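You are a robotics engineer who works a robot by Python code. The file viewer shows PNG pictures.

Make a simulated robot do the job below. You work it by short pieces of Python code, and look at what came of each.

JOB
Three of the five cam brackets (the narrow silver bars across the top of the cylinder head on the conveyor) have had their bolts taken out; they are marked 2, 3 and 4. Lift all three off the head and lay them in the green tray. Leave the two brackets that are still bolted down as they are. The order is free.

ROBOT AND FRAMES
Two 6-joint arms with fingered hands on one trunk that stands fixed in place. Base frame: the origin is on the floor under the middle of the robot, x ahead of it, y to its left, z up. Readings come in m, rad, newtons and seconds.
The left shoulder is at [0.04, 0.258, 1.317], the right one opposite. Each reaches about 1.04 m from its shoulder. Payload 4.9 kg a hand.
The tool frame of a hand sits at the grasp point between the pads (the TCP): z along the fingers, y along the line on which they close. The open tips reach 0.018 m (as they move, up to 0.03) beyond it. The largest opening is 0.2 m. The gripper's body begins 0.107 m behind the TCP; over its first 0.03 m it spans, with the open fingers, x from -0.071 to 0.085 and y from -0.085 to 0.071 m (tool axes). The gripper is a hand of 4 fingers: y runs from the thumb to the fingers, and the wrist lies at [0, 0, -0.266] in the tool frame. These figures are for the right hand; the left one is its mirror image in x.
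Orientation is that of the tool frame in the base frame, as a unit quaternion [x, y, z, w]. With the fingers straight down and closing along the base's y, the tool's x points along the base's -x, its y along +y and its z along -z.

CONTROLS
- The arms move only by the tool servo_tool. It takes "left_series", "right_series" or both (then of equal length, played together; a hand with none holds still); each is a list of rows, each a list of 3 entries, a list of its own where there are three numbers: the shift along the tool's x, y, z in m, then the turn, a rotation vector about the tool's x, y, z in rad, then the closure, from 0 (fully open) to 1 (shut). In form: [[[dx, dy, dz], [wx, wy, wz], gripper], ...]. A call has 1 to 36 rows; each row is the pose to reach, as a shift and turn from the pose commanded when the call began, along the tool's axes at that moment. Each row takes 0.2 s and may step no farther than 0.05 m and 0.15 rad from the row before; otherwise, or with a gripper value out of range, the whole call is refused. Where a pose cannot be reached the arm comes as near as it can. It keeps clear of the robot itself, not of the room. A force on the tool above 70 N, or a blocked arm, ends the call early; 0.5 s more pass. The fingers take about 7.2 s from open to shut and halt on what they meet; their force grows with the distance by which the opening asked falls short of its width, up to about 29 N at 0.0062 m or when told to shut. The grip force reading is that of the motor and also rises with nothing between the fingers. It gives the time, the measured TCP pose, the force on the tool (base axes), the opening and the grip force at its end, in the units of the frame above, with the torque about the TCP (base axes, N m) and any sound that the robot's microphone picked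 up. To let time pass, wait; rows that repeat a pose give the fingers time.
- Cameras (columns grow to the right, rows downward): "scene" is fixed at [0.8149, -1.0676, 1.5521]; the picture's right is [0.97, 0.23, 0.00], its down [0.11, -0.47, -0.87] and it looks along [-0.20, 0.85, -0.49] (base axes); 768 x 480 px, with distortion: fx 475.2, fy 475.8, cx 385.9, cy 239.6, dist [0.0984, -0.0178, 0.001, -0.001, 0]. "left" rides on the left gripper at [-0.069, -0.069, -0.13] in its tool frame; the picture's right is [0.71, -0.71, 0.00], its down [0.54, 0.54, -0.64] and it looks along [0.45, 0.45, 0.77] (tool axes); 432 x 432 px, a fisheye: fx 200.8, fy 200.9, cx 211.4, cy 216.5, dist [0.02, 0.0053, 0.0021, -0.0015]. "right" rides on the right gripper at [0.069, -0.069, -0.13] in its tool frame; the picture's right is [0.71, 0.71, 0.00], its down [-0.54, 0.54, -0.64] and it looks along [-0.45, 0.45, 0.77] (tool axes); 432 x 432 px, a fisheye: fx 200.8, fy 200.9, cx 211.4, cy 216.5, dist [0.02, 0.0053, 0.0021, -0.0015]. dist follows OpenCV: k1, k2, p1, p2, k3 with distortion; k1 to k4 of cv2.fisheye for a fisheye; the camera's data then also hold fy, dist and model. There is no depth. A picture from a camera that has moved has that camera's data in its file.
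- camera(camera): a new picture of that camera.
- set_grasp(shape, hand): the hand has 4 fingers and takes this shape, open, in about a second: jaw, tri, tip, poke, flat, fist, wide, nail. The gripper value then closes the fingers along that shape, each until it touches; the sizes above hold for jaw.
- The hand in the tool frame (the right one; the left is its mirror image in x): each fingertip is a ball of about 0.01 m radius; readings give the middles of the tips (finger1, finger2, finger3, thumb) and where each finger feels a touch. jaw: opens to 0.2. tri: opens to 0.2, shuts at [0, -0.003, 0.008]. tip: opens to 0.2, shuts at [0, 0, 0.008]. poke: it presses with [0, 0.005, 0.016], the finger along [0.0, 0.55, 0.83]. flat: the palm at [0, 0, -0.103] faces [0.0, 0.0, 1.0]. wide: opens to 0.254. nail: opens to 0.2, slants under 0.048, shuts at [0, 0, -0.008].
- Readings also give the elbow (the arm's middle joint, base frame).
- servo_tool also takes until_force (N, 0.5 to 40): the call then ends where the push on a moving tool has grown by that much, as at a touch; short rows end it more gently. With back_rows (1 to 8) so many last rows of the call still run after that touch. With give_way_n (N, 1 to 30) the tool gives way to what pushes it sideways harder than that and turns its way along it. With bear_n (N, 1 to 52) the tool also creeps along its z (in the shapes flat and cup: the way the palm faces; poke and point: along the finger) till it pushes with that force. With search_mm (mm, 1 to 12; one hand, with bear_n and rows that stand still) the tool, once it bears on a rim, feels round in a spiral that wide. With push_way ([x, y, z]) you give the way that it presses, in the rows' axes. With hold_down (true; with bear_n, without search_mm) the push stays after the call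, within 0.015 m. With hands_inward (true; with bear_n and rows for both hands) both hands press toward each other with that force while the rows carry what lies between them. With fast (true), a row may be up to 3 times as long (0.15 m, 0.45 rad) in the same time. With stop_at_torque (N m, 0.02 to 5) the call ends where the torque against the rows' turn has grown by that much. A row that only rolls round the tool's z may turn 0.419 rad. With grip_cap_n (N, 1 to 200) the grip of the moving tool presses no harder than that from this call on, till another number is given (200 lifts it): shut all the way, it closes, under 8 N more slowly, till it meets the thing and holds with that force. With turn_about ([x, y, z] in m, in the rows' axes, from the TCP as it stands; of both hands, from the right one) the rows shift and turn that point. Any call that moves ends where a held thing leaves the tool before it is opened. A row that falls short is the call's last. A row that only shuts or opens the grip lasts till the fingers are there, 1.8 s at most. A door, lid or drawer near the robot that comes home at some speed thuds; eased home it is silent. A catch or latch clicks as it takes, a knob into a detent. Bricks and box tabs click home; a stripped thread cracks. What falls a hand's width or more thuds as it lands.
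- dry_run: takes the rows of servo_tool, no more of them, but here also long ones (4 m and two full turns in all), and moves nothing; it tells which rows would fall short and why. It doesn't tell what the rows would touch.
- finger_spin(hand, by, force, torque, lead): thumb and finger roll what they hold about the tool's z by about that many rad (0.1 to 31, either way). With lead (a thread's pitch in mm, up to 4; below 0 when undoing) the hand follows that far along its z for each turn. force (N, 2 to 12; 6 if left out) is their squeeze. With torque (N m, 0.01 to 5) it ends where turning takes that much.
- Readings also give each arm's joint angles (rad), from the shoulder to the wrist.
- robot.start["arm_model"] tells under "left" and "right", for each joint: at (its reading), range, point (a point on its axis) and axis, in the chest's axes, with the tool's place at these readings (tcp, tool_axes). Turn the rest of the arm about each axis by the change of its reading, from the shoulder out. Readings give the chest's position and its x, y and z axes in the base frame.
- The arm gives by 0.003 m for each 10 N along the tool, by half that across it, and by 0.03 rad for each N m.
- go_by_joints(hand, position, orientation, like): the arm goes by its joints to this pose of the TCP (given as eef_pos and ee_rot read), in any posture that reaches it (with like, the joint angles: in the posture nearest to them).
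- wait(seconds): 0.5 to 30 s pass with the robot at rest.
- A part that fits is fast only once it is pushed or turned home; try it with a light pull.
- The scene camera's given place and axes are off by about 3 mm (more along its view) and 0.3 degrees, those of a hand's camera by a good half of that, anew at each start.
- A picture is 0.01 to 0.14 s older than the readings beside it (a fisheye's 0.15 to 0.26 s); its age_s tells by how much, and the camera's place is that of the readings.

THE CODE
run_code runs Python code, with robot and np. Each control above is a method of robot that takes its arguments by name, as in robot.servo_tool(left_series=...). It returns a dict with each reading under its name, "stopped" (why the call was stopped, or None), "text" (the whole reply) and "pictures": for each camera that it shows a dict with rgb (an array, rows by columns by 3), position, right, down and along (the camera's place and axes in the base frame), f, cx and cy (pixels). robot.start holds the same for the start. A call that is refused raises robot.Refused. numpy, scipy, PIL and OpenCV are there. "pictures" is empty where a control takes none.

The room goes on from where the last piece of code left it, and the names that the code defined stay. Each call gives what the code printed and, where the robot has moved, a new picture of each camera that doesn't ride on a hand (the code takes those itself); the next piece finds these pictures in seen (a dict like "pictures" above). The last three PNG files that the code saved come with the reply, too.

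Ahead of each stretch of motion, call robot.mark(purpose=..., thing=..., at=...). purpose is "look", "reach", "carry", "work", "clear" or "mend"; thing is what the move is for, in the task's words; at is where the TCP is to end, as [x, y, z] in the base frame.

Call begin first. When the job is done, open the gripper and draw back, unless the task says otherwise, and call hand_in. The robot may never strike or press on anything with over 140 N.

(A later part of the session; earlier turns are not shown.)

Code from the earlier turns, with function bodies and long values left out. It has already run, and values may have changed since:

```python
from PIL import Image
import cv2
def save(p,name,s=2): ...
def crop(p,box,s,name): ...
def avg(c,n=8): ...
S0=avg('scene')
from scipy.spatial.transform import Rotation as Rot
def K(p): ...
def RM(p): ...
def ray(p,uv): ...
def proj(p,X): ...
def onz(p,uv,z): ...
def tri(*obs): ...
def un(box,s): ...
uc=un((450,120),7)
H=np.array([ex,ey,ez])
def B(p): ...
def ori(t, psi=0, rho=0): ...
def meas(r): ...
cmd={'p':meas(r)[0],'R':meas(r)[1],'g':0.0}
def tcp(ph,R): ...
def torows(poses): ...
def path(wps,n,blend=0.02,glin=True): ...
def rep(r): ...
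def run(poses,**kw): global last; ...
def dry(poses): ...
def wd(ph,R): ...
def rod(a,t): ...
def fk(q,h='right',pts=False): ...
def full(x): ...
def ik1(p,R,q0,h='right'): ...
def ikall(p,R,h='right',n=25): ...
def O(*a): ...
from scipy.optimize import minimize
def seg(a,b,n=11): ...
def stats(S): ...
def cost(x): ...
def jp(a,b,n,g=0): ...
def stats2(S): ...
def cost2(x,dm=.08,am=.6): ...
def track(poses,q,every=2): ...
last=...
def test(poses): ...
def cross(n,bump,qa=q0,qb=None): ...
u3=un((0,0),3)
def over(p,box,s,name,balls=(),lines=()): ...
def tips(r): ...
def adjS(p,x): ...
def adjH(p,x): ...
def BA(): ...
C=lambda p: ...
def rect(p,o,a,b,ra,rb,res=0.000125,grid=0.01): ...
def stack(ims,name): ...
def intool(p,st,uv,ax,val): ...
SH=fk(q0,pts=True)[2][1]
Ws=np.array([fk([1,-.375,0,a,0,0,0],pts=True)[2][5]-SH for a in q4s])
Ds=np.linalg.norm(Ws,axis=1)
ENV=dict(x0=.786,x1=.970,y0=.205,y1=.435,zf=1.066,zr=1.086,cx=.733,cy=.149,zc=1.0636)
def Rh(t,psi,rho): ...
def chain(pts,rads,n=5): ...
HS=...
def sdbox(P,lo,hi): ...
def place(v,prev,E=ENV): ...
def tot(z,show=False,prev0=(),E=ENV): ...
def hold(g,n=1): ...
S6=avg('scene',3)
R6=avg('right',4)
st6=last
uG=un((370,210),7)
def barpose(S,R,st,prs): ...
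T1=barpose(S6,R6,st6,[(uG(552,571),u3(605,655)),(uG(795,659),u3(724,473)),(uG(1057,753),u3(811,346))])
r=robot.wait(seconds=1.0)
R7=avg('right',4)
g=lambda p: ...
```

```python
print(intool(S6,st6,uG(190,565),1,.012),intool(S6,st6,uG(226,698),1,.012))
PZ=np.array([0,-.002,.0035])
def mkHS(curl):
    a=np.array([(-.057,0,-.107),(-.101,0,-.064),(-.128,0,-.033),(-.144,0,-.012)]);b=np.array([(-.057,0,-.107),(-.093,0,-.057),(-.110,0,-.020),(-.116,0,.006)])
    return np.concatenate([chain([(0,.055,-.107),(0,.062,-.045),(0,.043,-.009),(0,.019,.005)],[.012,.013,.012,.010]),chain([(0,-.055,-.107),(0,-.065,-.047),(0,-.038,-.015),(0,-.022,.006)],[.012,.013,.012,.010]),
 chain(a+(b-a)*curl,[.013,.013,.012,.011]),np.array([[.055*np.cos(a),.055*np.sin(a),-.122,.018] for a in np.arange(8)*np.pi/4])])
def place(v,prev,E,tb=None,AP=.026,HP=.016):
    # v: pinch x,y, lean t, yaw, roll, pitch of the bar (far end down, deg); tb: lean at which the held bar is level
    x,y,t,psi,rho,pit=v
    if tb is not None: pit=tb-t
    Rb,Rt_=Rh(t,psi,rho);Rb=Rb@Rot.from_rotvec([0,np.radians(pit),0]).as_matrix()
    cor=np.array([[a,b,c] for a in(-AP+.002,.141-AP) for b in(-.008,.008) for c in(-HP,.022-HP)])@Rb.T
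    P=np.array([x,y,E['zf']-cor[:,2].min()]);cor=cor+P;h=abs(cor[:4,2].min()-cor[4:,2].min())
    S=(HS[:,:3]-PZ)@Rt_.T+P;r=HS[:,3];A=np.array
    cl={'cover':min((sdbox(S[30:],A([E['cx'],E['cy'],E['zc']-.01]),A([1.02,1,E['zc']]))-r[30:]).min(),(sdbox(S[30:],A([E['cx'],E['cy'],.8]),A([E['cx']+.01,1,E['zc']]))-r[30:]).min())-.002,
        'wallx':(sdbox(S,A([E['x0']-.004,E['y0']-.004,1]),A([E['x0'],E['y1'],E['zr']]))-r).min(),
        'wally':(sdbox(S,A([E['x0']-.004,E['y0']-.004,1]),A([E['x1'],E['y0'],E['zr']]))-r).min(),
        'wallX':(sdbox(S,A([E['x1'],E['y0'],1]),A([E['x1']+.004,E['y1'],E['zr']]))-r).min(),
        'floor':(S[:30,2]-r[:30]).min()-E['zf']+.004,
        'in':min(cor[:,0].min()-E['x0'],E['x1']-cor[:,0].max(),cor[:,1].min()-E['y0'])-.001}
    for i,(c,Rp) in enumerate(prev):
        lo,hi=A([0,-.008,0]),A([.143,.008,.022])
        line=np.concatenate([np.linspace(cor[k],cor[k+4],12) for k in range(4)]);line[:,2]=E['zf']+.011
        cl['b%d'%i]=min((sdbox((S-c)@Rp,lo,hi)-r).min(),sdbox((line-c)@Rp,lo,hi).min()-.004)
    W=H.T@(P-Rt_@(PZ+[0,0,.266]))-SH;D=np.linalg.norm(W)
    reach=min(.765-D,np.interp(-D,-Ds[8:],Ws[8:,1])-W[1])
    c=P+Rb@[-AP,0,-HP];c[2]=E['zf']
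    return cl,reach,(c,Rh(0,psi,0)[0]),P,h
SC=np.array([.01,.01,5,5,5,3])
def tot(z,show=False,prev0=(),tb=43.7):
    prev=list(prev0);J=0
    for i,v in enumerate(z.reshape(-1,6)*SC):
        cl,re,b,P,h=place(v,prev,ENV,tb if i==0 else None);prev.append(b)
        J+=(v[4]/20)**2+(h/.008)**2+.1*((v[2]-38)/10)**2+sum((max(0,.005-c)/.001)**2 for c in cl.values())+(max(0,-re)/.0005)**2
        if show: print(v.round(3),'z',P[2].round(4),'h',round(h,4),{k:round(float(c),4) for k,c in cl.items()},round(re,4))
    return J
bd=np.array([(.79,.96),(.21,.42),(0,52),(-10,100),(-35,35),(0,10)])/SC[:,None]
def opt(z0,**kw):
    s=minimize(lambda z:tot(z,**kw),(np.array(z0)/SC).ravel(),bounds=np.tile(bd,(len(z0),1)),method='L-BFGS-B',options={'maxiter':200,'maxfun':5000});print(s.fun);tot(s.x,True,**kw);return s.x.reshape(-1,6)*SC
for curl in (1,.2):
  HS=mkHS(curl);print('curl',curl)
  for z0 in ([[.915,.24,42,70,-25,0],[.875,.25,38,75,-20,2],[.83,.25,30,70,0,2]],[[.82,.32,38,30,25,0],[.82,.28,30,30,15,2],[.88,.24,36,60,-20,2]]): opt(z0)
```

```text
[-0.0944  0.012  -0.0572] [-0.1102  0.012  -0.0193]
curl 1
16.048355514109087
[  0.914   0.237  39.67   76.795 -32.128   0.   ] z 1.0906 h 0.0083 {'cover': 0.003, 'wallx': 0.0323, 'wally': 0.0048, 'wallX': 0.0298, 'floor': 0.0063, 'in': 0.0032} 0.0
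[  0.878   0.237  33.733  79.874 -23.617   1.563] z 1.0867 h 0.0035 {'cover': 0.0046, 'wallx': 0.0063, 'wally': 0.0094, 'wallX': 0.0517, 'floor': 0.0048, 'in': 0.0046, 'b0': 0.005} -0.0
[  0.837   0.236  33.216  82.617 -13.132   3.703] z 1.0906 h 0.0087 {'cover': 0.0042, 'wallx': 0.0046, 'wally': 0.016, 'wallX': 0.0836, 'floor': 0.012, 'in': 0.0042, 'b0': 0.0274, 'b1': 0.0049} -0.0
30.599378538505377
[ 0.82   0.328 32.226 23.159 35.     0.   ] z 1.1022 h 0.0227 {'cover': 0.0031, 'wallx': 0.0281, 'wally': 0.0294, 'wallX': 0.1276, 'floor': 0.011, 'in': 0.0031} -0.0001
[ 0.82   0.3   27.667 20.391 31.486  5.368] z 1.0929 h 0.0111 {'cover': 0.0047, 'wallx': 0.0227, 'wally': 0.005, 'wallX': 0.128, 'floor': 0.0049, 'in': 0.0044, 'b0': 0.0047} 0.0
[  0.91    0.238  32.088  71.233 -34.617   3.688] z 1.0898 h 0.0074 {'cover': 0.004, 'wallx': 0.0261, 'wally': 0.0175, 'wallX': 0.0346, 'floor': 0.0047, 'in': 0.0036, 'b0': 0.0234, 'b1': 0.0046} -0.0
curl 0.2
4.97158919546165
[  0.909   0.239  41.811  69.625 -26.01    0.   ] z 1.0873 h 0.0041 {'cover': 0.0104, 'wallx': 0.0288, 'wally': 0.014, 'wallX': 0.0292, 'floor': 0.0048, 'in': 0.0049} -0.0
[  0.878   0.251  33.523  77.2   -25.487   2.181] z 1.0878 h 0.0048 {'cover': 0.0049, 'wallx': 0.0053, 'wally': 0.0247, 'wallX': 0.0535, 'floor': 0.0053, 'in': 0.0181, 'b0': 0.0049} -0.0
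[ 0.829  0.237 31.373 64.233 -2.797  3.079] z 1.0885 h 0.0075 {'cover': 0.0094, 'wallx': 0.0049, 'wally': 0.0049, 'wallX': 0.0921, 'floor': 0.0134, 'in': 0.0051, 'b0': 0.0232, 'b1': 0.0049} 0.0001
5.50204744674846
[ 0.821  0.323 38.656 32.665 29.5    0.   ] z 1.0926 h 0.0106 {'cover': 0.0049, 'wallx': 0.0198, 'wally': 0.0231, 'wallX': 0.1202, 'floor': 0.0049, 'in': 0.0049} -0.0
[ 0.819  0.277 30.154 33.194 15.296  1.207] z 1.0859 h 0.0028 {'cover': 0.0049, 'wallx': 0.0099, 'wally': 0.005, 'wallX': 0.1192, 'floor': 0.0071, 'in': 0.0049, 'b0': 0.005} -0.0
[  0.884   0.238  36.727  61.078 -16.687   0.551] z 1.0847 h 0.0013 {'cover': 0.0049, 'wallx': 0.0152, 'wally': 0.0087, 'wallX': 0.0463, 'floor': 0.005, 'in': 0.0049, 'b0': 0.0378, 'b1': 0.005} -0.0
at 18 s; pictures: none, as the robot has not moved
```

```python
def wp(ph,a,g): R=O(*a);return (tcp(ph,R),R,g)
def track(poses,q=None,every=3,lf=(-.116,0,.006)):
    q=np.array(last['right_joint angles'] if q is None else q);mx=0
    for i,(p,R,g) in enumerate(poses):
        qn,e=ik1(p,R,q);mx=max(mx,np.abs(qn-q).max());q=qn
        if i%every==0 or i==len(poses)-1: print(i,q.round(2),round(e,4),'pinch',(H@(p+R@PZ)).round(3),'low finger',(H@(p+R@lf)).round(3))
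    print('max joint step',mx)
ps=path([wp([.837,-.20,1.16],(42,0,0),1),wp([.85,.08,1.17],(43,55,-17),1),wp([.89,.195,1.14],(43,70,-26),1)],26,blend=.035)
track(ps);t_=test(ps);print(t_)
if t_=='OK':
    robot.mark(purpose='carry',thing='first loose cam bracket to the green tray',at=B([.908,.238,1.09]).tolist())
    run(ps+[ps[-1]])
    S8=avg('scene',6);R8=avg('right',8);st8=last
    save(R8,'b.png',3);crop(S8,(440,100,620,250),7,'a.png')
```

```text
0 [ 0.65  0.22  0.    1.6   0.74 -1.94  2.35] 0.0 pinch [ 0.835 -0.225  1.059] low finger [ 0.745 -0.227  0.986]
3 [ 0.69  0.2   0.    1.62  0.75 -2.    2.38] 0.0 pinch [ 0.836 -0.216  1.094] low finger [ 0.748 -0.218  1.018]
6 [ 0.77  0.15  0.    1.64  0.75 -2.07  2.36] 0.0 pinch [ 0.837 -0.19   1.146] low finger [ 0.753 -0.197  1.067]
9 [ 0.8   0.05  0.    1.62  0.72 -2.03  2.15] 0.0 pinch [ 0.841 -0.125  1.163] low finger [ 0.763 -0.154  1.081]
12 [ 0.83 -0.06  0.    1.56  0.7  -1.96  1.87] 0.0 pinch [ 0.844 -0.05   1.165] low finger [ 0.781 -0.102  1.084]
15 [ 0.88 -0.14  0.    1.44  0.71 -1.89  1.6 ] 0.0 pinch [0.848 0.026 1.168] low finger [ 0.804 -0.047  1.088]
18 [ 0.96 -0.21  0.    1.27  0.69 -1.76  1.34] 0.0 pinch [0.858 0.099 1.163] low finger [0.837 0.014 1.087]
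21 [ 1.03 -0.25  0.    1.05  0.63 -1.56  1.1 ] 0.0 pinch [0.878 0.16  1.149] low finger [0.874 0.071 1.075]
24 [ 1.1  -0.27  0.    0.89  0.61 -1.43  0.96] 0.0 pinch [0.889 0.193 1.141] low finger [0.895 0.102 1.069]
25 [ 1.1  -0.27  0.    0.88  0.61 -1.42  0.95] 0.0 pinch [0.89  0.195 1.14 ] low finger [0.897 0.104 1.068]
max joint step 0.09170678491256412
OK
t 23.3 stopped None
tcp [0.8913 0.1934 1.1422] err [ 0.0015  0.0009 -0.001 ] roterr [-0.0016 -0.0019  0.0014]
tips(head coords) [0.8904 0.2873 1.2089] [0.9036 0.1908 1.1468] [0.8982 0.1047 1.0672] [0.8795 0.2016 1.1315]
tips tool [0.0004 0.0132 0.0022] [ 0.0003 -0.0172  0.0051]
F [-0.4476  0.2229 -1.3   ] T [-0.059  -0.0108  0.03  ] w 0.0264 gf 21.9 q [1.108, -0.269, 0.0, 0.869, 0.606, -1.417, 0.949]
['right_touch: [-, [-0.0006, 0.0062, 0.0027], -, [-0.0006, -0.0093, 0.0039]]', "right joints allow a turn about the tool's z of: [1.92, -3.84]"]
at 23 s; pictures: scene, b.png, a.png
```

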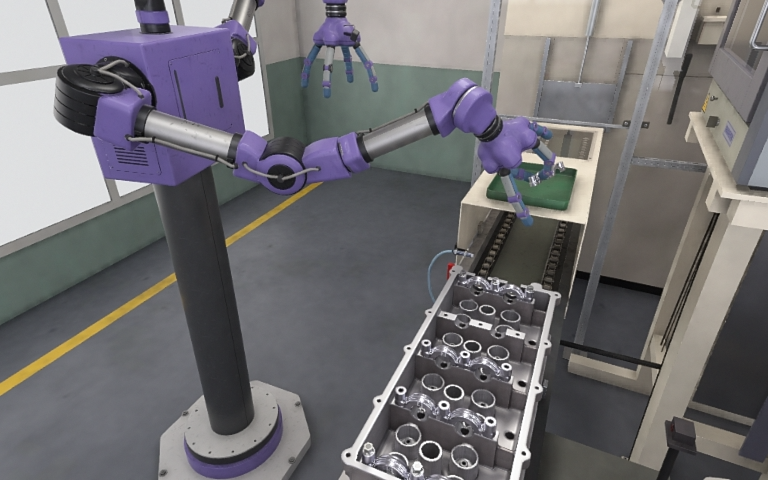

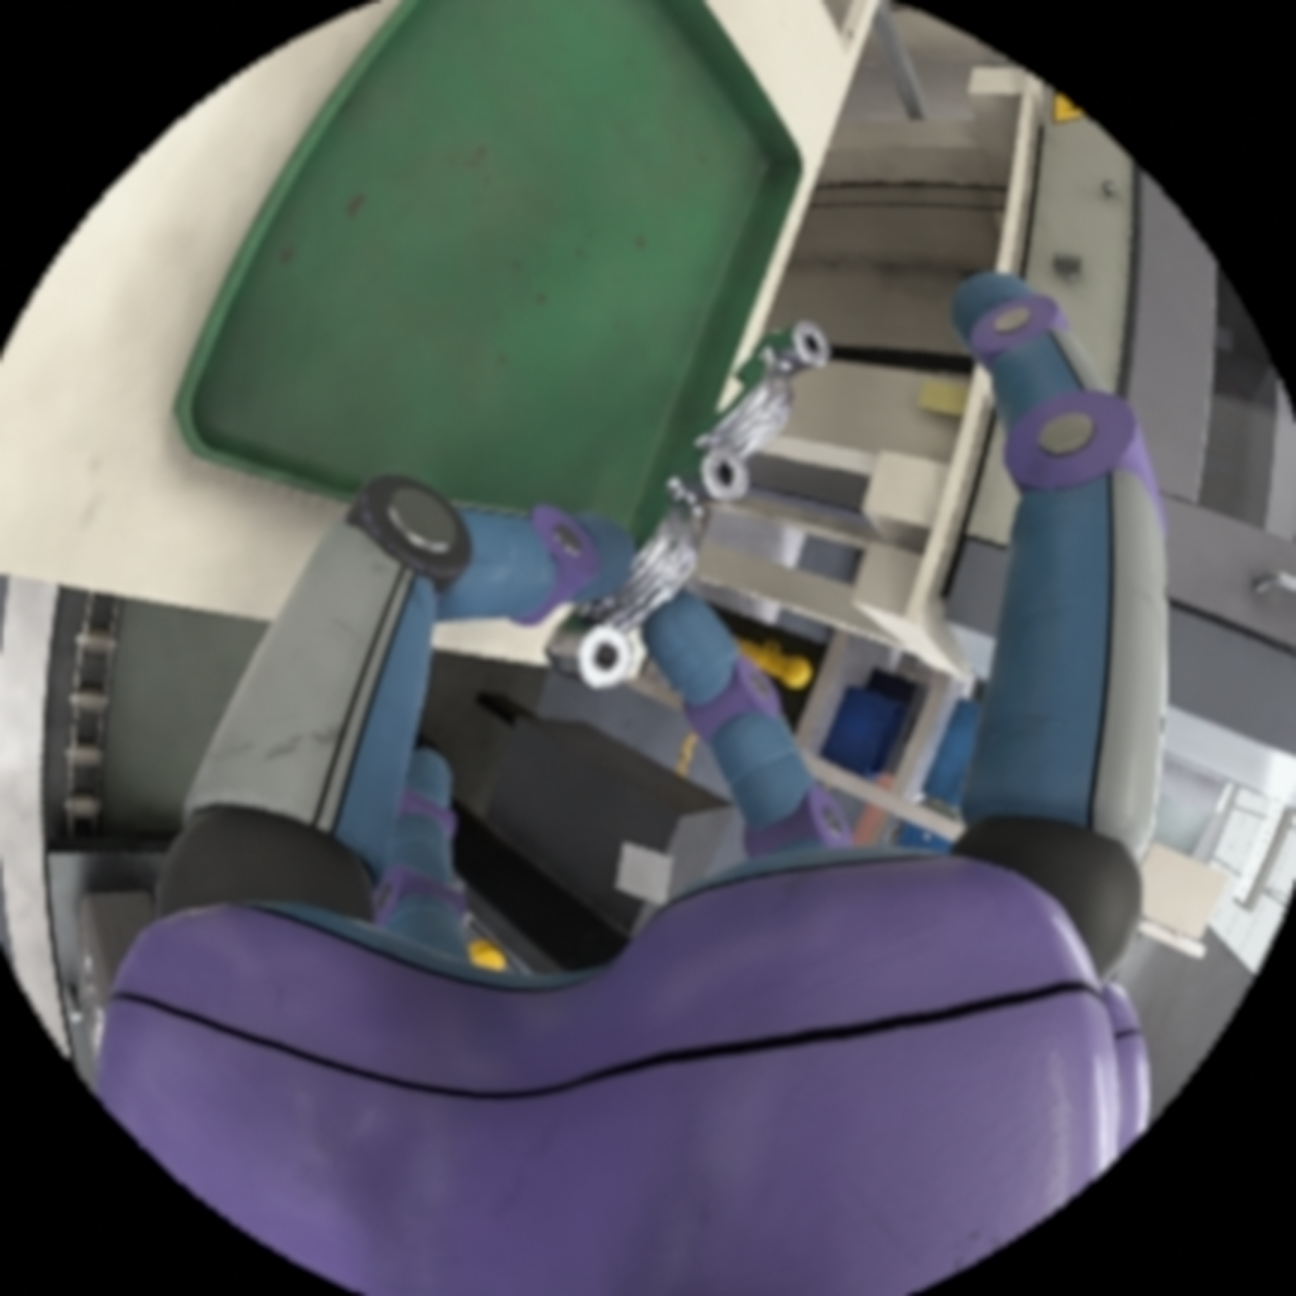

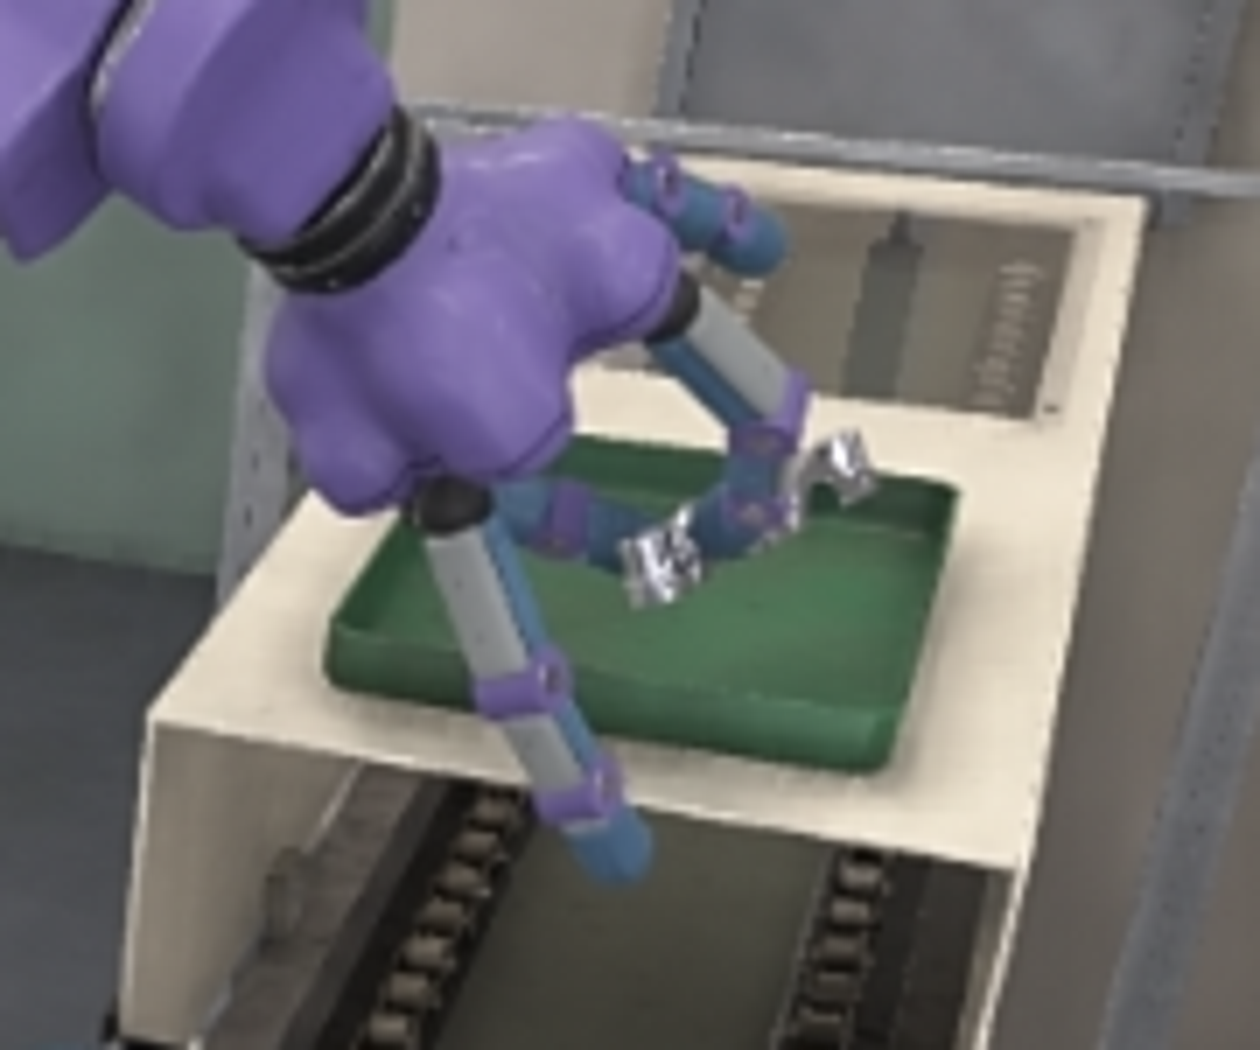

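```python
for z in (1.055,1.06,1.065):
    print(z,'cover edge hand',[(H@onz(C(R8),u3(*a),z))[:2] for a in [(10,573),(150,600),(262,620),(450,650),(545,667)]],'scene',[(H@onz(C(S0),uc(*a),z))[:2] for a in [(80,578),(500,650),(950,728)]])
for z in (1.08,1.085,1.09):
    print(z,'rim hand',[(H@onz(C(R8),u3(*a),z))[:2] for a in [(200,452),(340,492),(188,400),(270,215),(802,165),(720,30)]],'scene',[(H@onz(C(S0),uc(*a),z))[:2] for a in [(275,487),(810,575),(893,345),(400,278)]])
print(H@tri((C(S0),uc(893,345)),(C(R8),u3(802,165)))[0],H@tri((C(S0),uc(860,398)),(C(R8),u3(768,165)))[0])
rect(C(R8),[0,0,1.086],[1,0,0],[0,1,0],(.72,1.02),(.13,.46),res=.0003,grid=.02).save('a.png')
rect(C(R8),[0,0,1.065],[1,0,0],[0,1,0],(.72,1.02),(.13,.46),res=.0003,grid=.02).save('b.png')
over(C(S8),(470,110,600,240),8,'c.png',[(t,.01) for t in tips(st8)]+[(meas(st8)[0]+meas(st8)[1]@t,.003) for t in T1])
```

```text
1.055 cover edge hand [array([0.7499, 0.1501]), array([0.7922, 0.1498]), array([0.8289, 0.1497]), array([0.9054, 0.1503]), array([0.9595, 0.1495])] scene [array([0.7288, 0.1682]), array([0.875 , 0.1694]), array([1.0159, 0.1693])]
1.06 cover edge hand [array([0.7503, 0.1513]), array([0.7914, 0.151 ]), array([0.8271, 0.1509]), array([0.9016, 0.1515]), array([0.9542, 0.1508])] scene [array([0.7315, 0.1574]), array([0.8762, 0.1586]), array([1.0157, 0.1585])]
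1.065 cover edge hand [array([0.7507, 0.1526]), array([0.7906, 0.1523]), array([0.8253, 0.1522]), array([0.8977, 0.1527]), array([0.9489, 0.152 ])] scene [array([0.7342, 0.1466]), array([0.8774, 0.1478]), array([1.0155, 0.1477])]
1.08 rim hand [array([0.7911, 0.1938]), array([0.8318, 0.1947]), array([0.7839, 0.2046]), array([0.7837, 0.2538]), array([0.978, 0.441]), array([0.888 , 0.4437])] scene [array([0.7839, 0.2186]), array([0.9644, 0.2161]), array([0.97  , 0.4547]), array([0.7796, 0.4573])]
1.085 rim hand [array([0.7903, 0.1938]), array([0.8297, 0.1947]), array([0.7833, 0.2043]), array([0.7831, 0.252 ]), array([0.9713, 0.4333]), array([0.8841, 0.4359])] scene [array([0.7862, 0.2067]), array([0.9647, 0.2042]), array([0.9703, 0.4403]), array([0.7819, 0.4428])]
1.09 rim hand [array([0.7894, 0.1939]), array([0.8275, 0.1947]), array([0.7827, 0.204 ]), array([0.7825, 0.2501]), array([0.9646, 0.4256]), array([0.8802, 0.4281])] scene [array([0.7884, 0.1948]), array([0.9651, 0.1924]), array([0.9705, 0.4259]), array([0.7841, 0.4284])]
[0.9701 0.4319 1.087 ] [0.9637 0.4273 1.0685]
at 23 s; pictures: a.png, b.png, c.png
```

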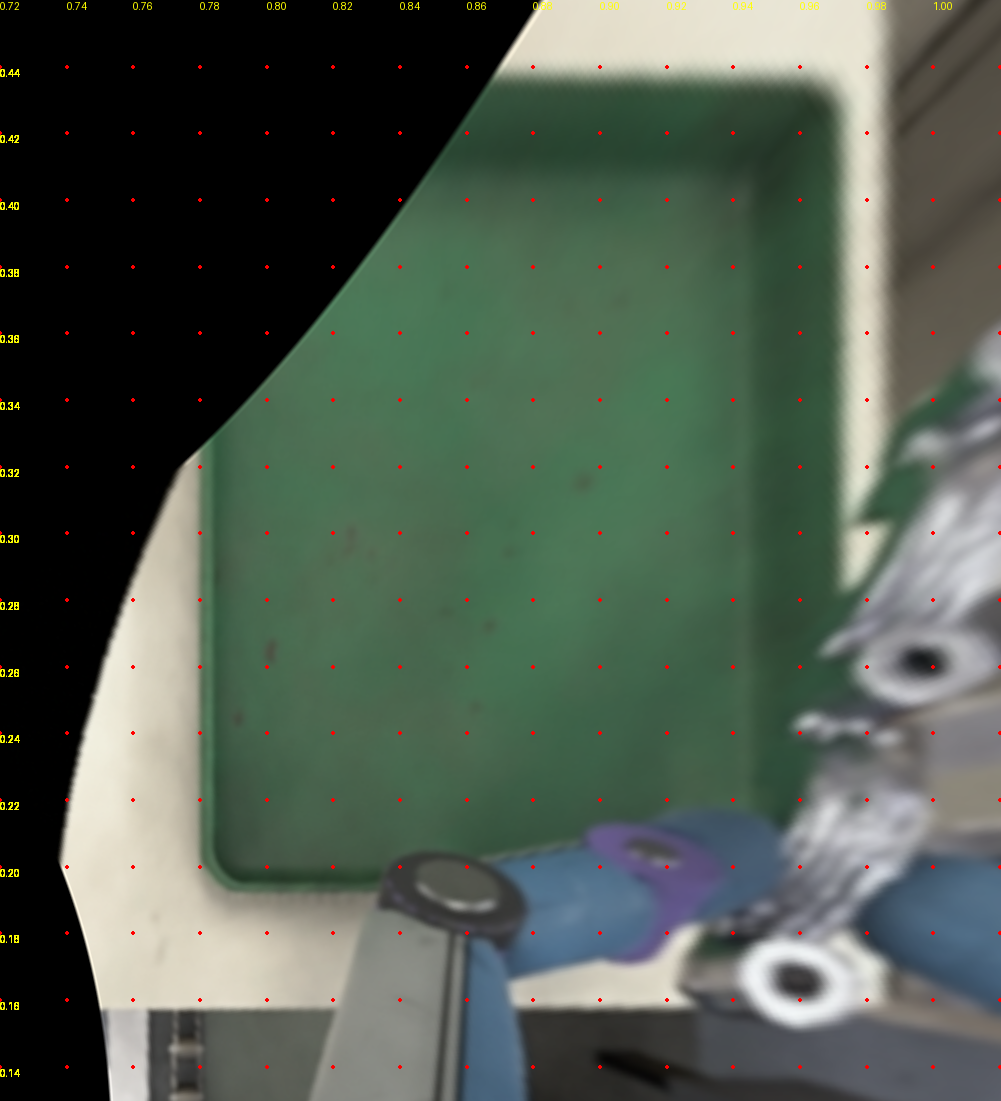

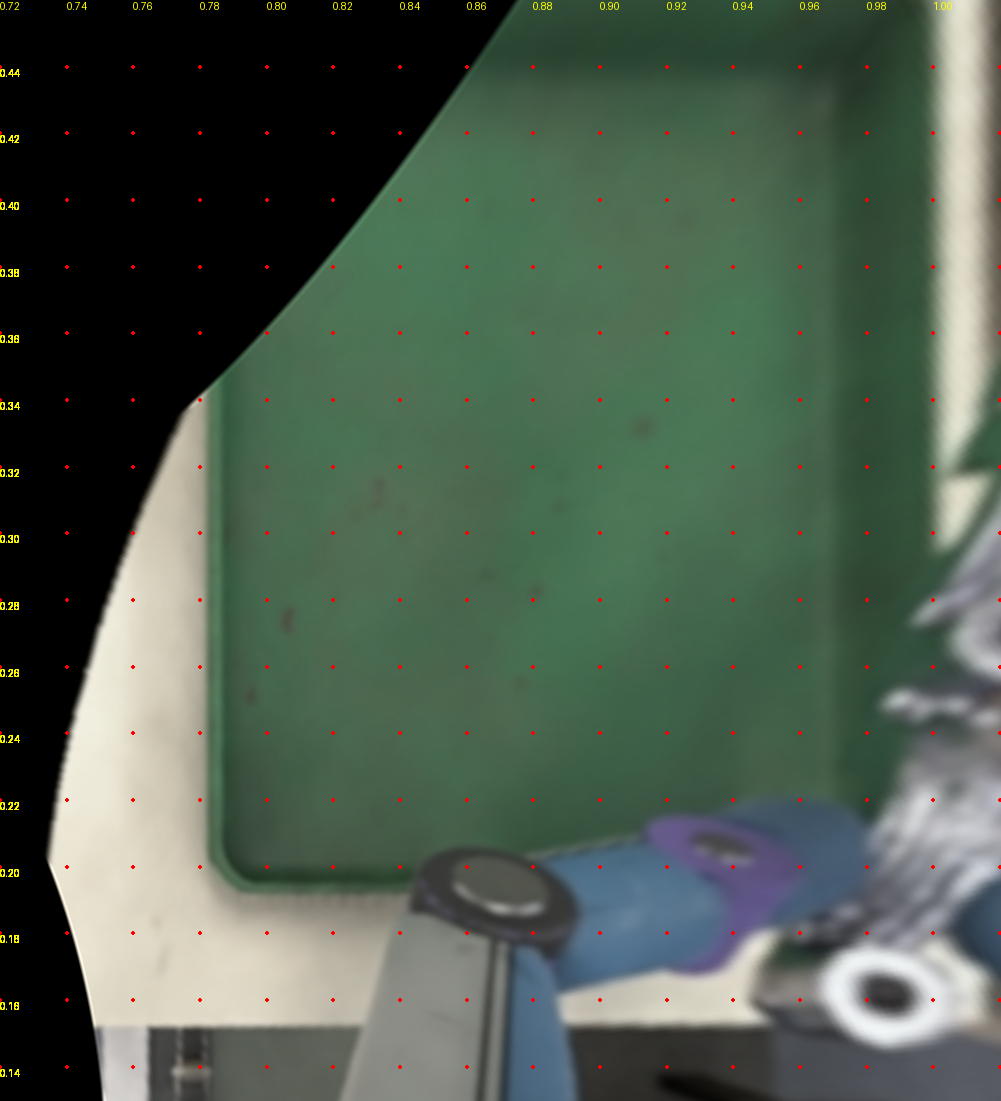

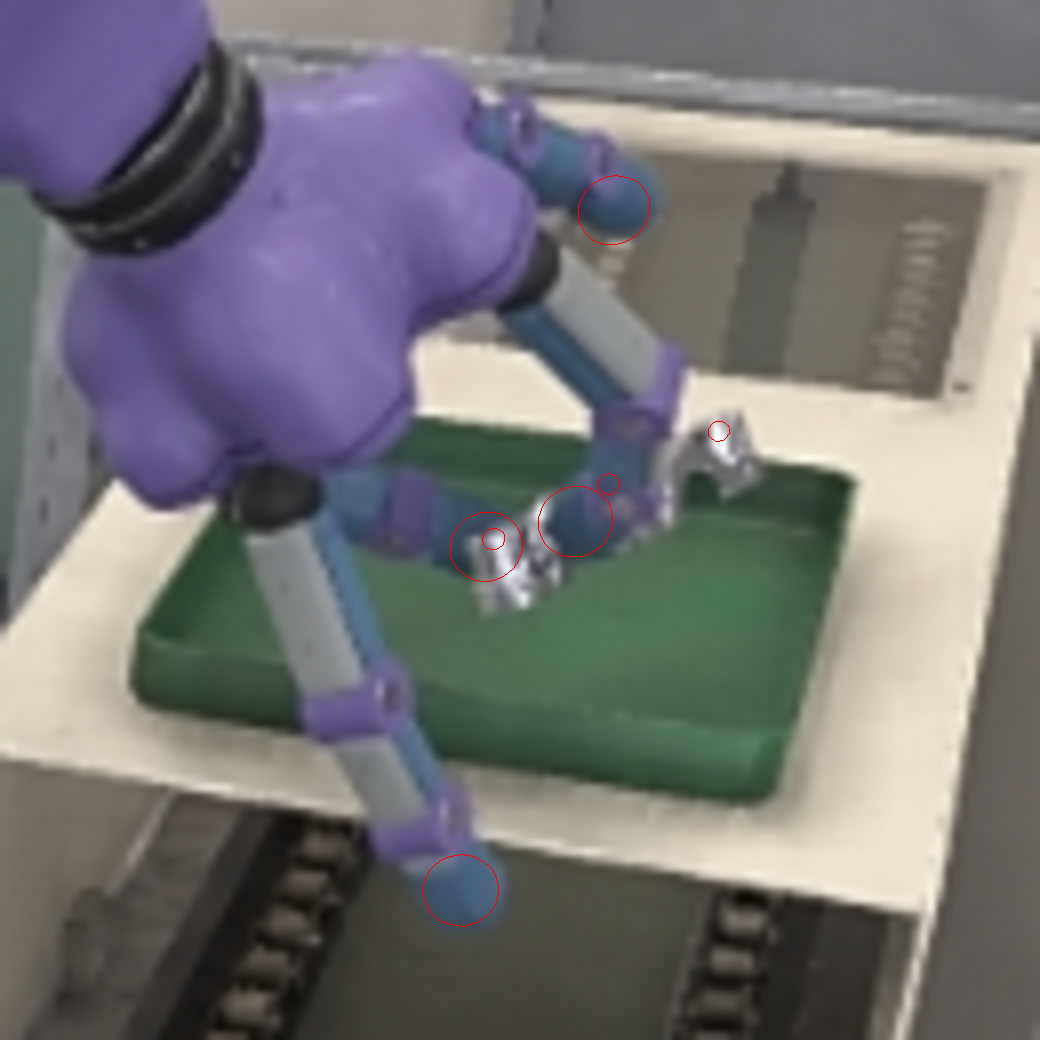

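```python
ENV.update(x0=.784,x1=.967,y0=.1975,y1=.432,zf=1.066,zr=1.0885,cy=.152,zc=1.063)
HS=mkHS(1)
sol=opt([[.915,.232,42,72,-25,0],[.875,.235,38,75,-20,2],[.83,.235,30,70,0,2]])
sol2=opt([[.915,.232,42,72,-25,0],[.83,.3,38,45,15,2],[.84,.235,30,60,0,2]])
for v in ([.918,.232,42,75,-31,0],[.914,.232,42,73,-28,0]):
    print(place(v,[],ENV,43.7));print(test([wp([v[0],v[1],1.087],v[2:5],1)]))
```

```text
5.681212031629778
[  0.909   0.231  41.969  71.082 -25.018   0.   ] z 1.087 h 0.0038 {'cover': 0.0098, 'wallx': 0.0305, 'wally': 0.011, 'wallX': 0.0243, 'floor': 0.0049, 'in': 0.0049} -0.0
[  0.876   0.238  37.544  78.591 -24.009   2.718] z 1.0888 h 0.006 {'cover': 0.005, 'wallx': 0.005, 'wally': 0.0143, 'wallX': 0.0502, 'floor': 0.0069, 'in': 0.0126, 'b0': 0.0049} 0.0086
[ 0.83   0.233 29.251 66.61  -5.988  4.245] z 1.0912 h 0.0102 {'cover': 0.005, 'wallx': 0.0049, 'wally': 0.0099, 'wallX': 0.0891, 'floor': 0.0149, 'in': 0.0073, 'b0': 0.0251, 'b1': 0.0049} -0.0
409.30226306362795
[  0.905   0.231  41.85   72.935 -24.843   0.   ] z 1.0872 h 0.0041 {'cover': 0.0099, 'wallx': 0.0272, 'wally': 0.0098, 'wallX': 0.0273, 'floor': 0.0051, 'in': 0.0053} 0.0011
[ 0.828  0.299 43.663 47.043 11.489  0.   ] z 1.0833 h 0.0 {'cover': -0.0152, 'wallx': 0.0069, 'wally': 0.0181, 'wallX': 0.0986, 'floor': 0.006, 'in': 0.0186, 'b0': 0.0338} -0.0
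[ 0.84   0.231 31.429 63.991 -6.097  2.454] z 1.0876 h 0.0059 {'cover': 0.0053, 'wallx': 0.0072, 'wally': 0.0047, 'wallX': 0.0801, 'floor': 0.0114, 'in': 0.0059, 'b0': 0.0125, 'b1': 0.0051} 0.0021
({'cover': np.float64(0.009982250501562618), 'wallx': np.float64(0.03412328333973415), 'wally': np.float64(0.002202143617588517), 'wallX': np.float64(0.019983060665488047), 'floor': np.float64(0.002860012377792206), 'in': np.float64(0.002094526139475695)}, np.float64(-5.66958835364062e-05), (array([0.9187, 0.2044, 1.066 ]), array([[ 0.2588, -0.9659,  0.    ],
       [ 0.9659,  0.2588,  0.    ],
       [ 0.    ,  0.    ,  1.    ]])), array([0.918 , 0.232 , 1.0868]), np.float64(0.0035346218766521))
OK
({'cover': np.float64(0.009559288816038217), 'wallx': np.float64(0.032789693602133116), 'wally': np.float64(0.006990199742612934), 'wallX': np.float64(0.022053651957188312), 'floor': np.float64(0.003859169930613412), 'in': np.float64(0.0030640565470736467)}, np.float64(-0.0004823077715684354), (array([0.9131, 0.2046, 1.066 ]), array([[ 0.2924, -0.9563,  0.    ],
       [ 0.9563,  0.2924,  0.    ],
       [ 0.    ,  0.    ,  1.    ]])), array([0.914 , 0.232 , 1.0869]), np.float64(0.0036409296937718327))
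OK
at 23 s; pictures: scene
```

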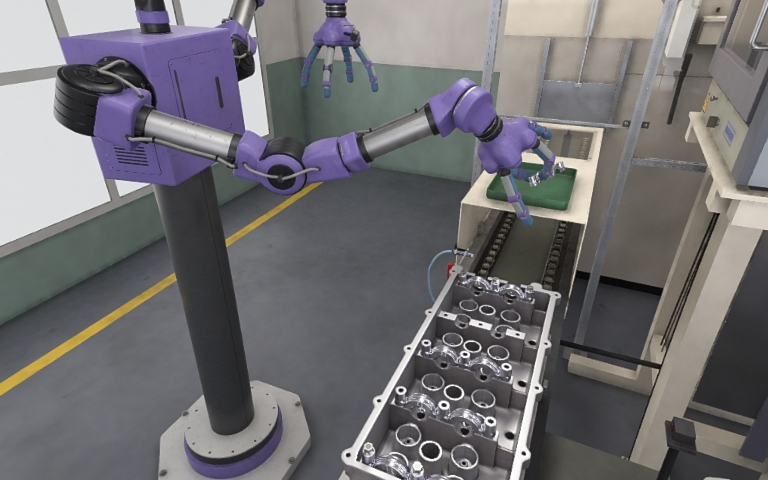

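```python
def barcorners(T,p,R):
    a=T[-1]-T[0];a/=np.linalg.norm(a);n=np.array([0,-1.,0]);n-=a*(a@n);n/=np.linalg.norm(n);u=np.cross(a,n)
    return np.array([H@(p+R@(T[0]+a*s+n*b+u*c)) for s in(-.007,.134) for b in(-.0075,.0075) for c in(-.022,0)])
a=(42,73.5,-26.5);w=wp([.911,.232,1.087],a,1);print(barcorners(T1,*w[:2]))
ps=path([wp([.911,.232,1.122],a,1),wp([.911,.232,1.112],a,1)],8,blend=.004);t_=test(ps+[wp([.911,.232,1.080],a,1)]);print(t_)
if t_=='OK':
    run(ps);print(barcorners(T1,*meas(last)))
    e=H@(meas(last)[0]-cmd['p'])
    if np.abs(e).max()<.003:
        run([wp([.911-e[0]*.5,.232-e[1]*.5,z],a,1) for z in (1.107,1.102,1.097,1.093,1.090,1.088,1.0865,1.085)],until_force=3)
        print(barcorners(T1,*meas(last)))
    S9=avg('scene',6);R9=avg('right',8);st9=last
    save(R9,'b.png',3);crop(S9,(440,110,620,260),7,'a.png')
```

```text
[[0.9173 0.202  1.0749]
 [0.9081 0.2054 1.0946]
 [0.9046 0.2062 1.0682]
 [0.8954 0.2097 1.0879]
 [0.9632 0.3353 1.0728]
 [0.954  0.3388 1.0925]
 [0.9505 0.3395 1.0661]
 [0.9413 0.343  1.0858]]
OK
t 25.2 stopped None
tcp [0.9111 0.2295 1.1158] err [ 0.0002 -0.      0.0006] roterr [ 0.0044  0.0053 -0.0064]
tips(head coords) [0.9061 0.3241 1.1815] [0.9236 0.2276 1.1204] [0.9217 0.1404 1.0418] [0.8989 0.2371 1.105 ]
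tips tool [0.0004 0.0132 0.0022] [ 0.0003 -0.0172  0.0051]
F [ 0.7788 -0.3654 -0.6   ] T [-0.0502  0.0518  0.01  ] w 0.0264 gf 21.9 q [1.3, -0.272, 0.0, 0.443, 0.588, -1.147, 0.782]
['right_touch: [-, [-0.0003, 0.0062, 0.0032], -, [-0.0005, -0.0098, 0.0046]]', "right joints allow a turn about the tool's z of: [2.094, -3.665]"]
[[0.9173 0.202  1.1004]
 [0.9082 0.2054 1.1201]
 [0.9045 0.2063 1.0938]
 [0.8955 0.2098 1.1135]
 [0.964  0.335  1.0985]
 [0.9549 0.3384 1.1183]
 [0.9513 0.3394 1.0919]
 [0.9422 0.3428 1.1117]]
t 27.3 stopped None
tcp [0.9109 0.2309 1.089 ] err [0.     0.0013 0.0008] roterr [0.0038 0.0012 0.0013]
tips(head coords) [0.9049 0.3255 1.1546] [0.9233 0.2291 1.0936] [0.9225 0.1418 1.0151] [0.8991 0.2372 1.0789]
tips tool [0.0004 0.0132 0.0022] [-0.0002 -0.0162  0.0042]
F [-0.3573 -0.2689  0.5   ] T [-0.0054  0.0295  0.04  ] w 0.0265 gf 22.3 q [1.279, -0.271, 0.0, 0.415, 0.585, -1.094, 0.735]
['right_touch: [-, [0.0004, 0.0061, 0.0027], -, [-0.0009, -0.0121, 0.006]]', "right joints allow a turn about the tool's z of: [2.269, -3.665]"]
[[0.9173 0.2034 1.0736]
 [0.9081 0.2068 1.0933]
 [0.9046 0.2077 1.0669]
 [0.8954 0.2111 1.0866]
 [0.963  0.3367 1.0719]
 [0.9538 0.3401 1.0916]
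 [0.9503 0.341  1.0652]
 [0.9411 0.3444 1.0849]]
at 27 s; pictures: scene, b.png, a.png
```

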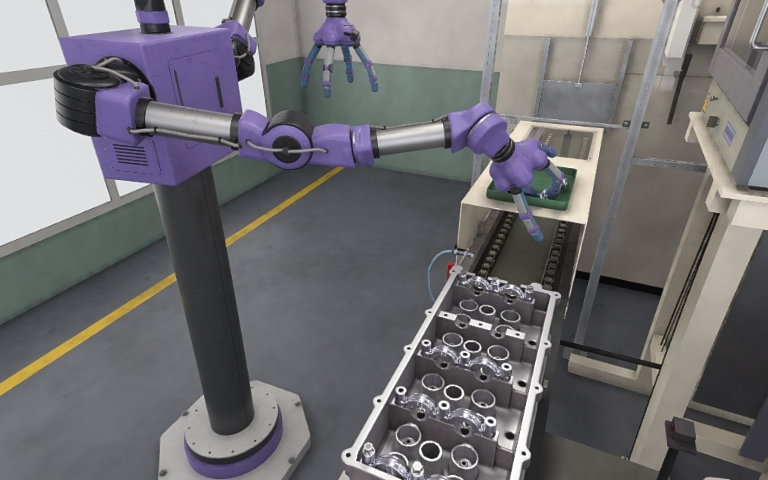

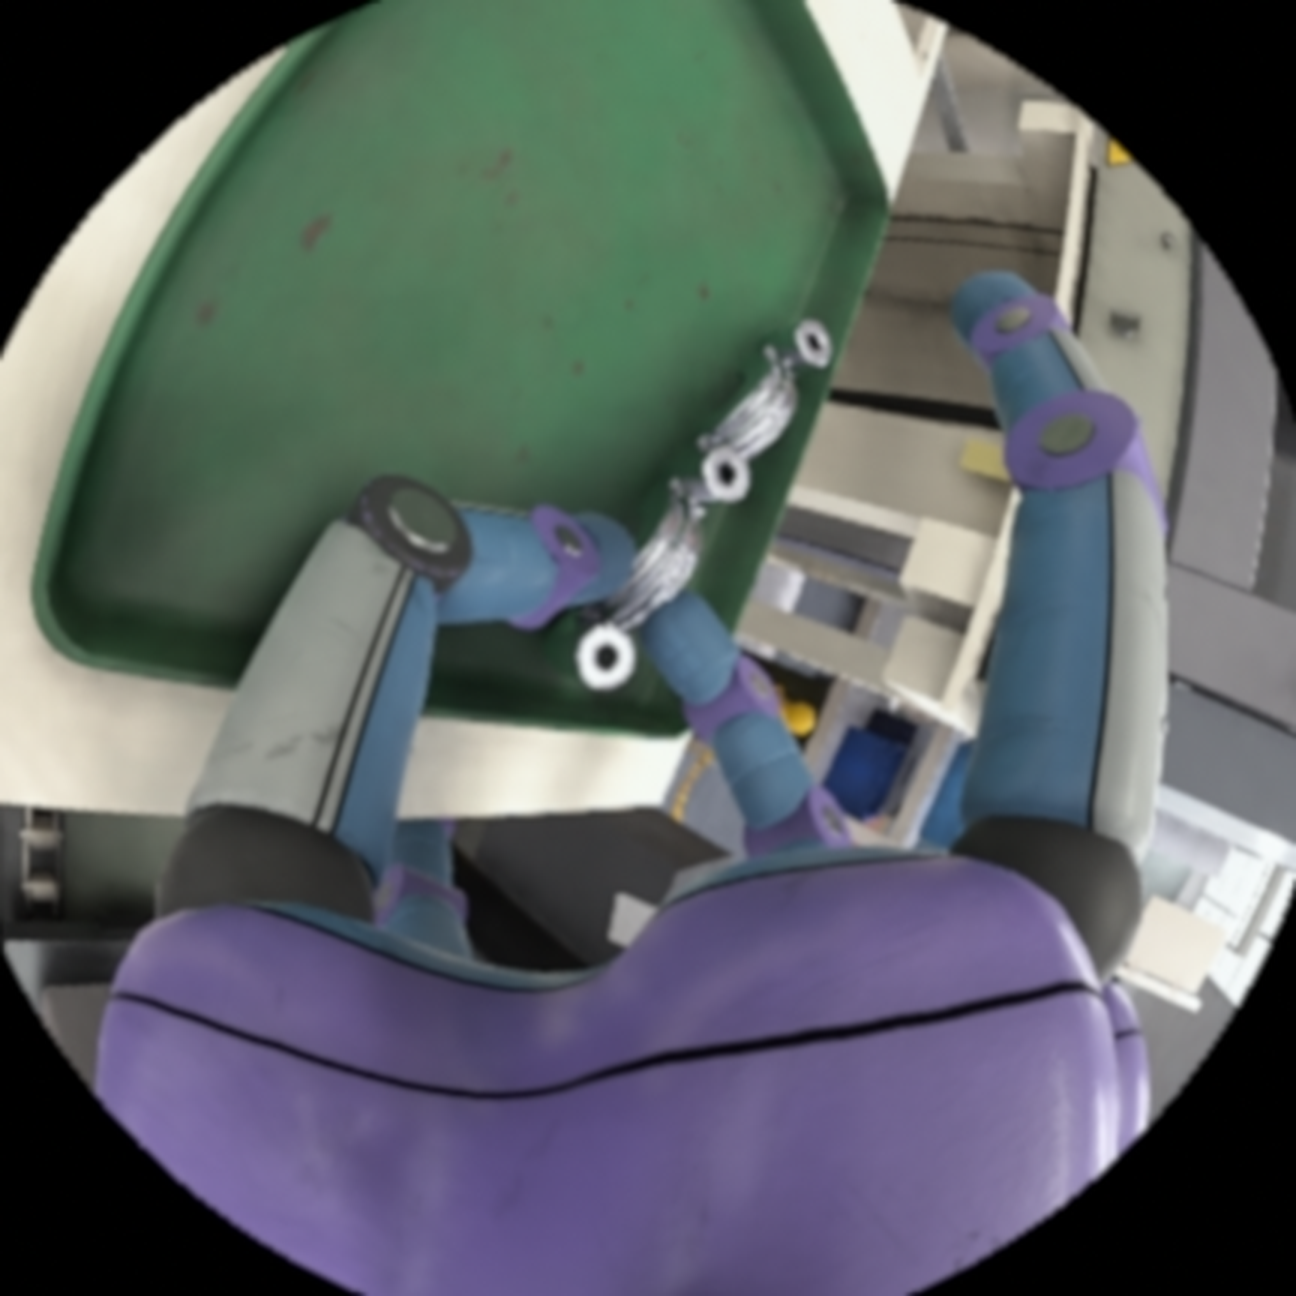

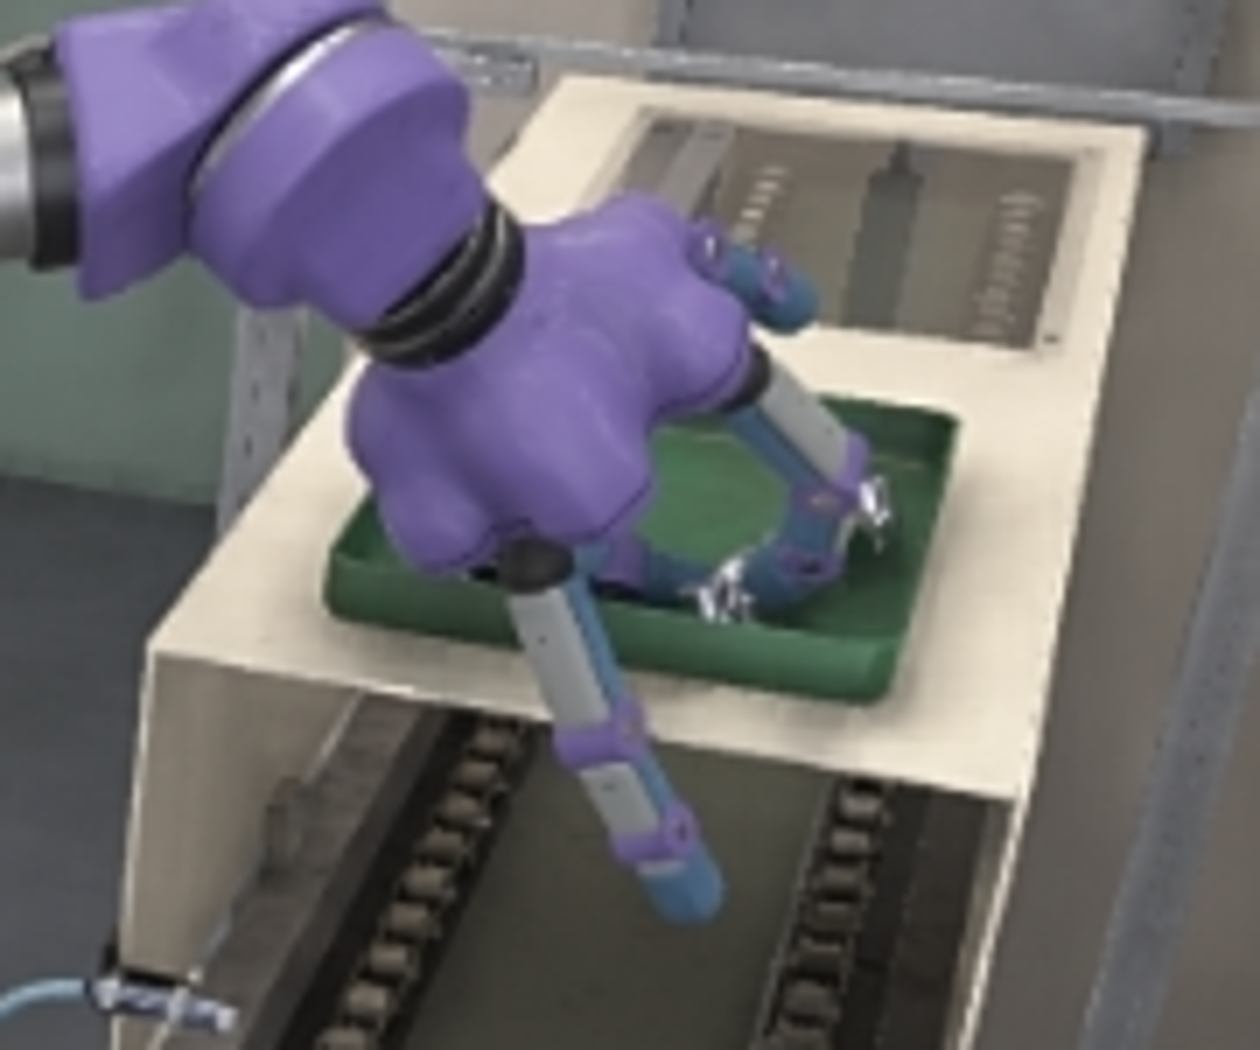

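```python
robot.mark(purpose='clear',thing='first cam bracket in the green tray',at=B([.90,.21,1.14]).tolist())
p0=cmd['p'].copy();R_=cmd['R']
run([(p0+[0,0,dz],R_,g) for dz,g in [(0,.85),(.001,.835),(.003,.825),(.004,.825)]])
print(last['right_fingertips'])
S10=avg('scene',4);R10=avg('right',6);st10=last
save(R10,'b.png',3);crop(S10,(440,110,620,260),7,'a.png')
```

```text
t 28.5 stopped None
tcp [0.9116 0.2301 1.0932] err [0.0008 0.0006 0.001 ] roterr [0.0029 0.0011 0.0027]
tips(head coords) [0.9055 0.3247 1.1587] [0.928  0.2275 1.0981] [0.9237 0.1406 1.0196] [0.8947 0.2378 1.0819]
tips tool [-0.0004  0.0169  0.0036] [ 0.0006 -0.0215  0.0032]
F [ 0.2509 -0.259   0.4   ] T [ 0.0018 -0.0098 -0.05  ] w 0.0353 gf 0.0 q [1.279, -0.271, 0.0, 0.424, 0.588, -1.105, 0.742]
["right joints allow a turn about the tool's z of: [2.269, -3.665]"]
[[0.1151, -0.0001, 0.0055], [-0.0004, 0.0169, 0.0036], [-0.1164, 0.0003, 0.0057], [0.0006, -0.0215, 0.0032]]
at 29 s; pictures: scene, b.png, a.png
```

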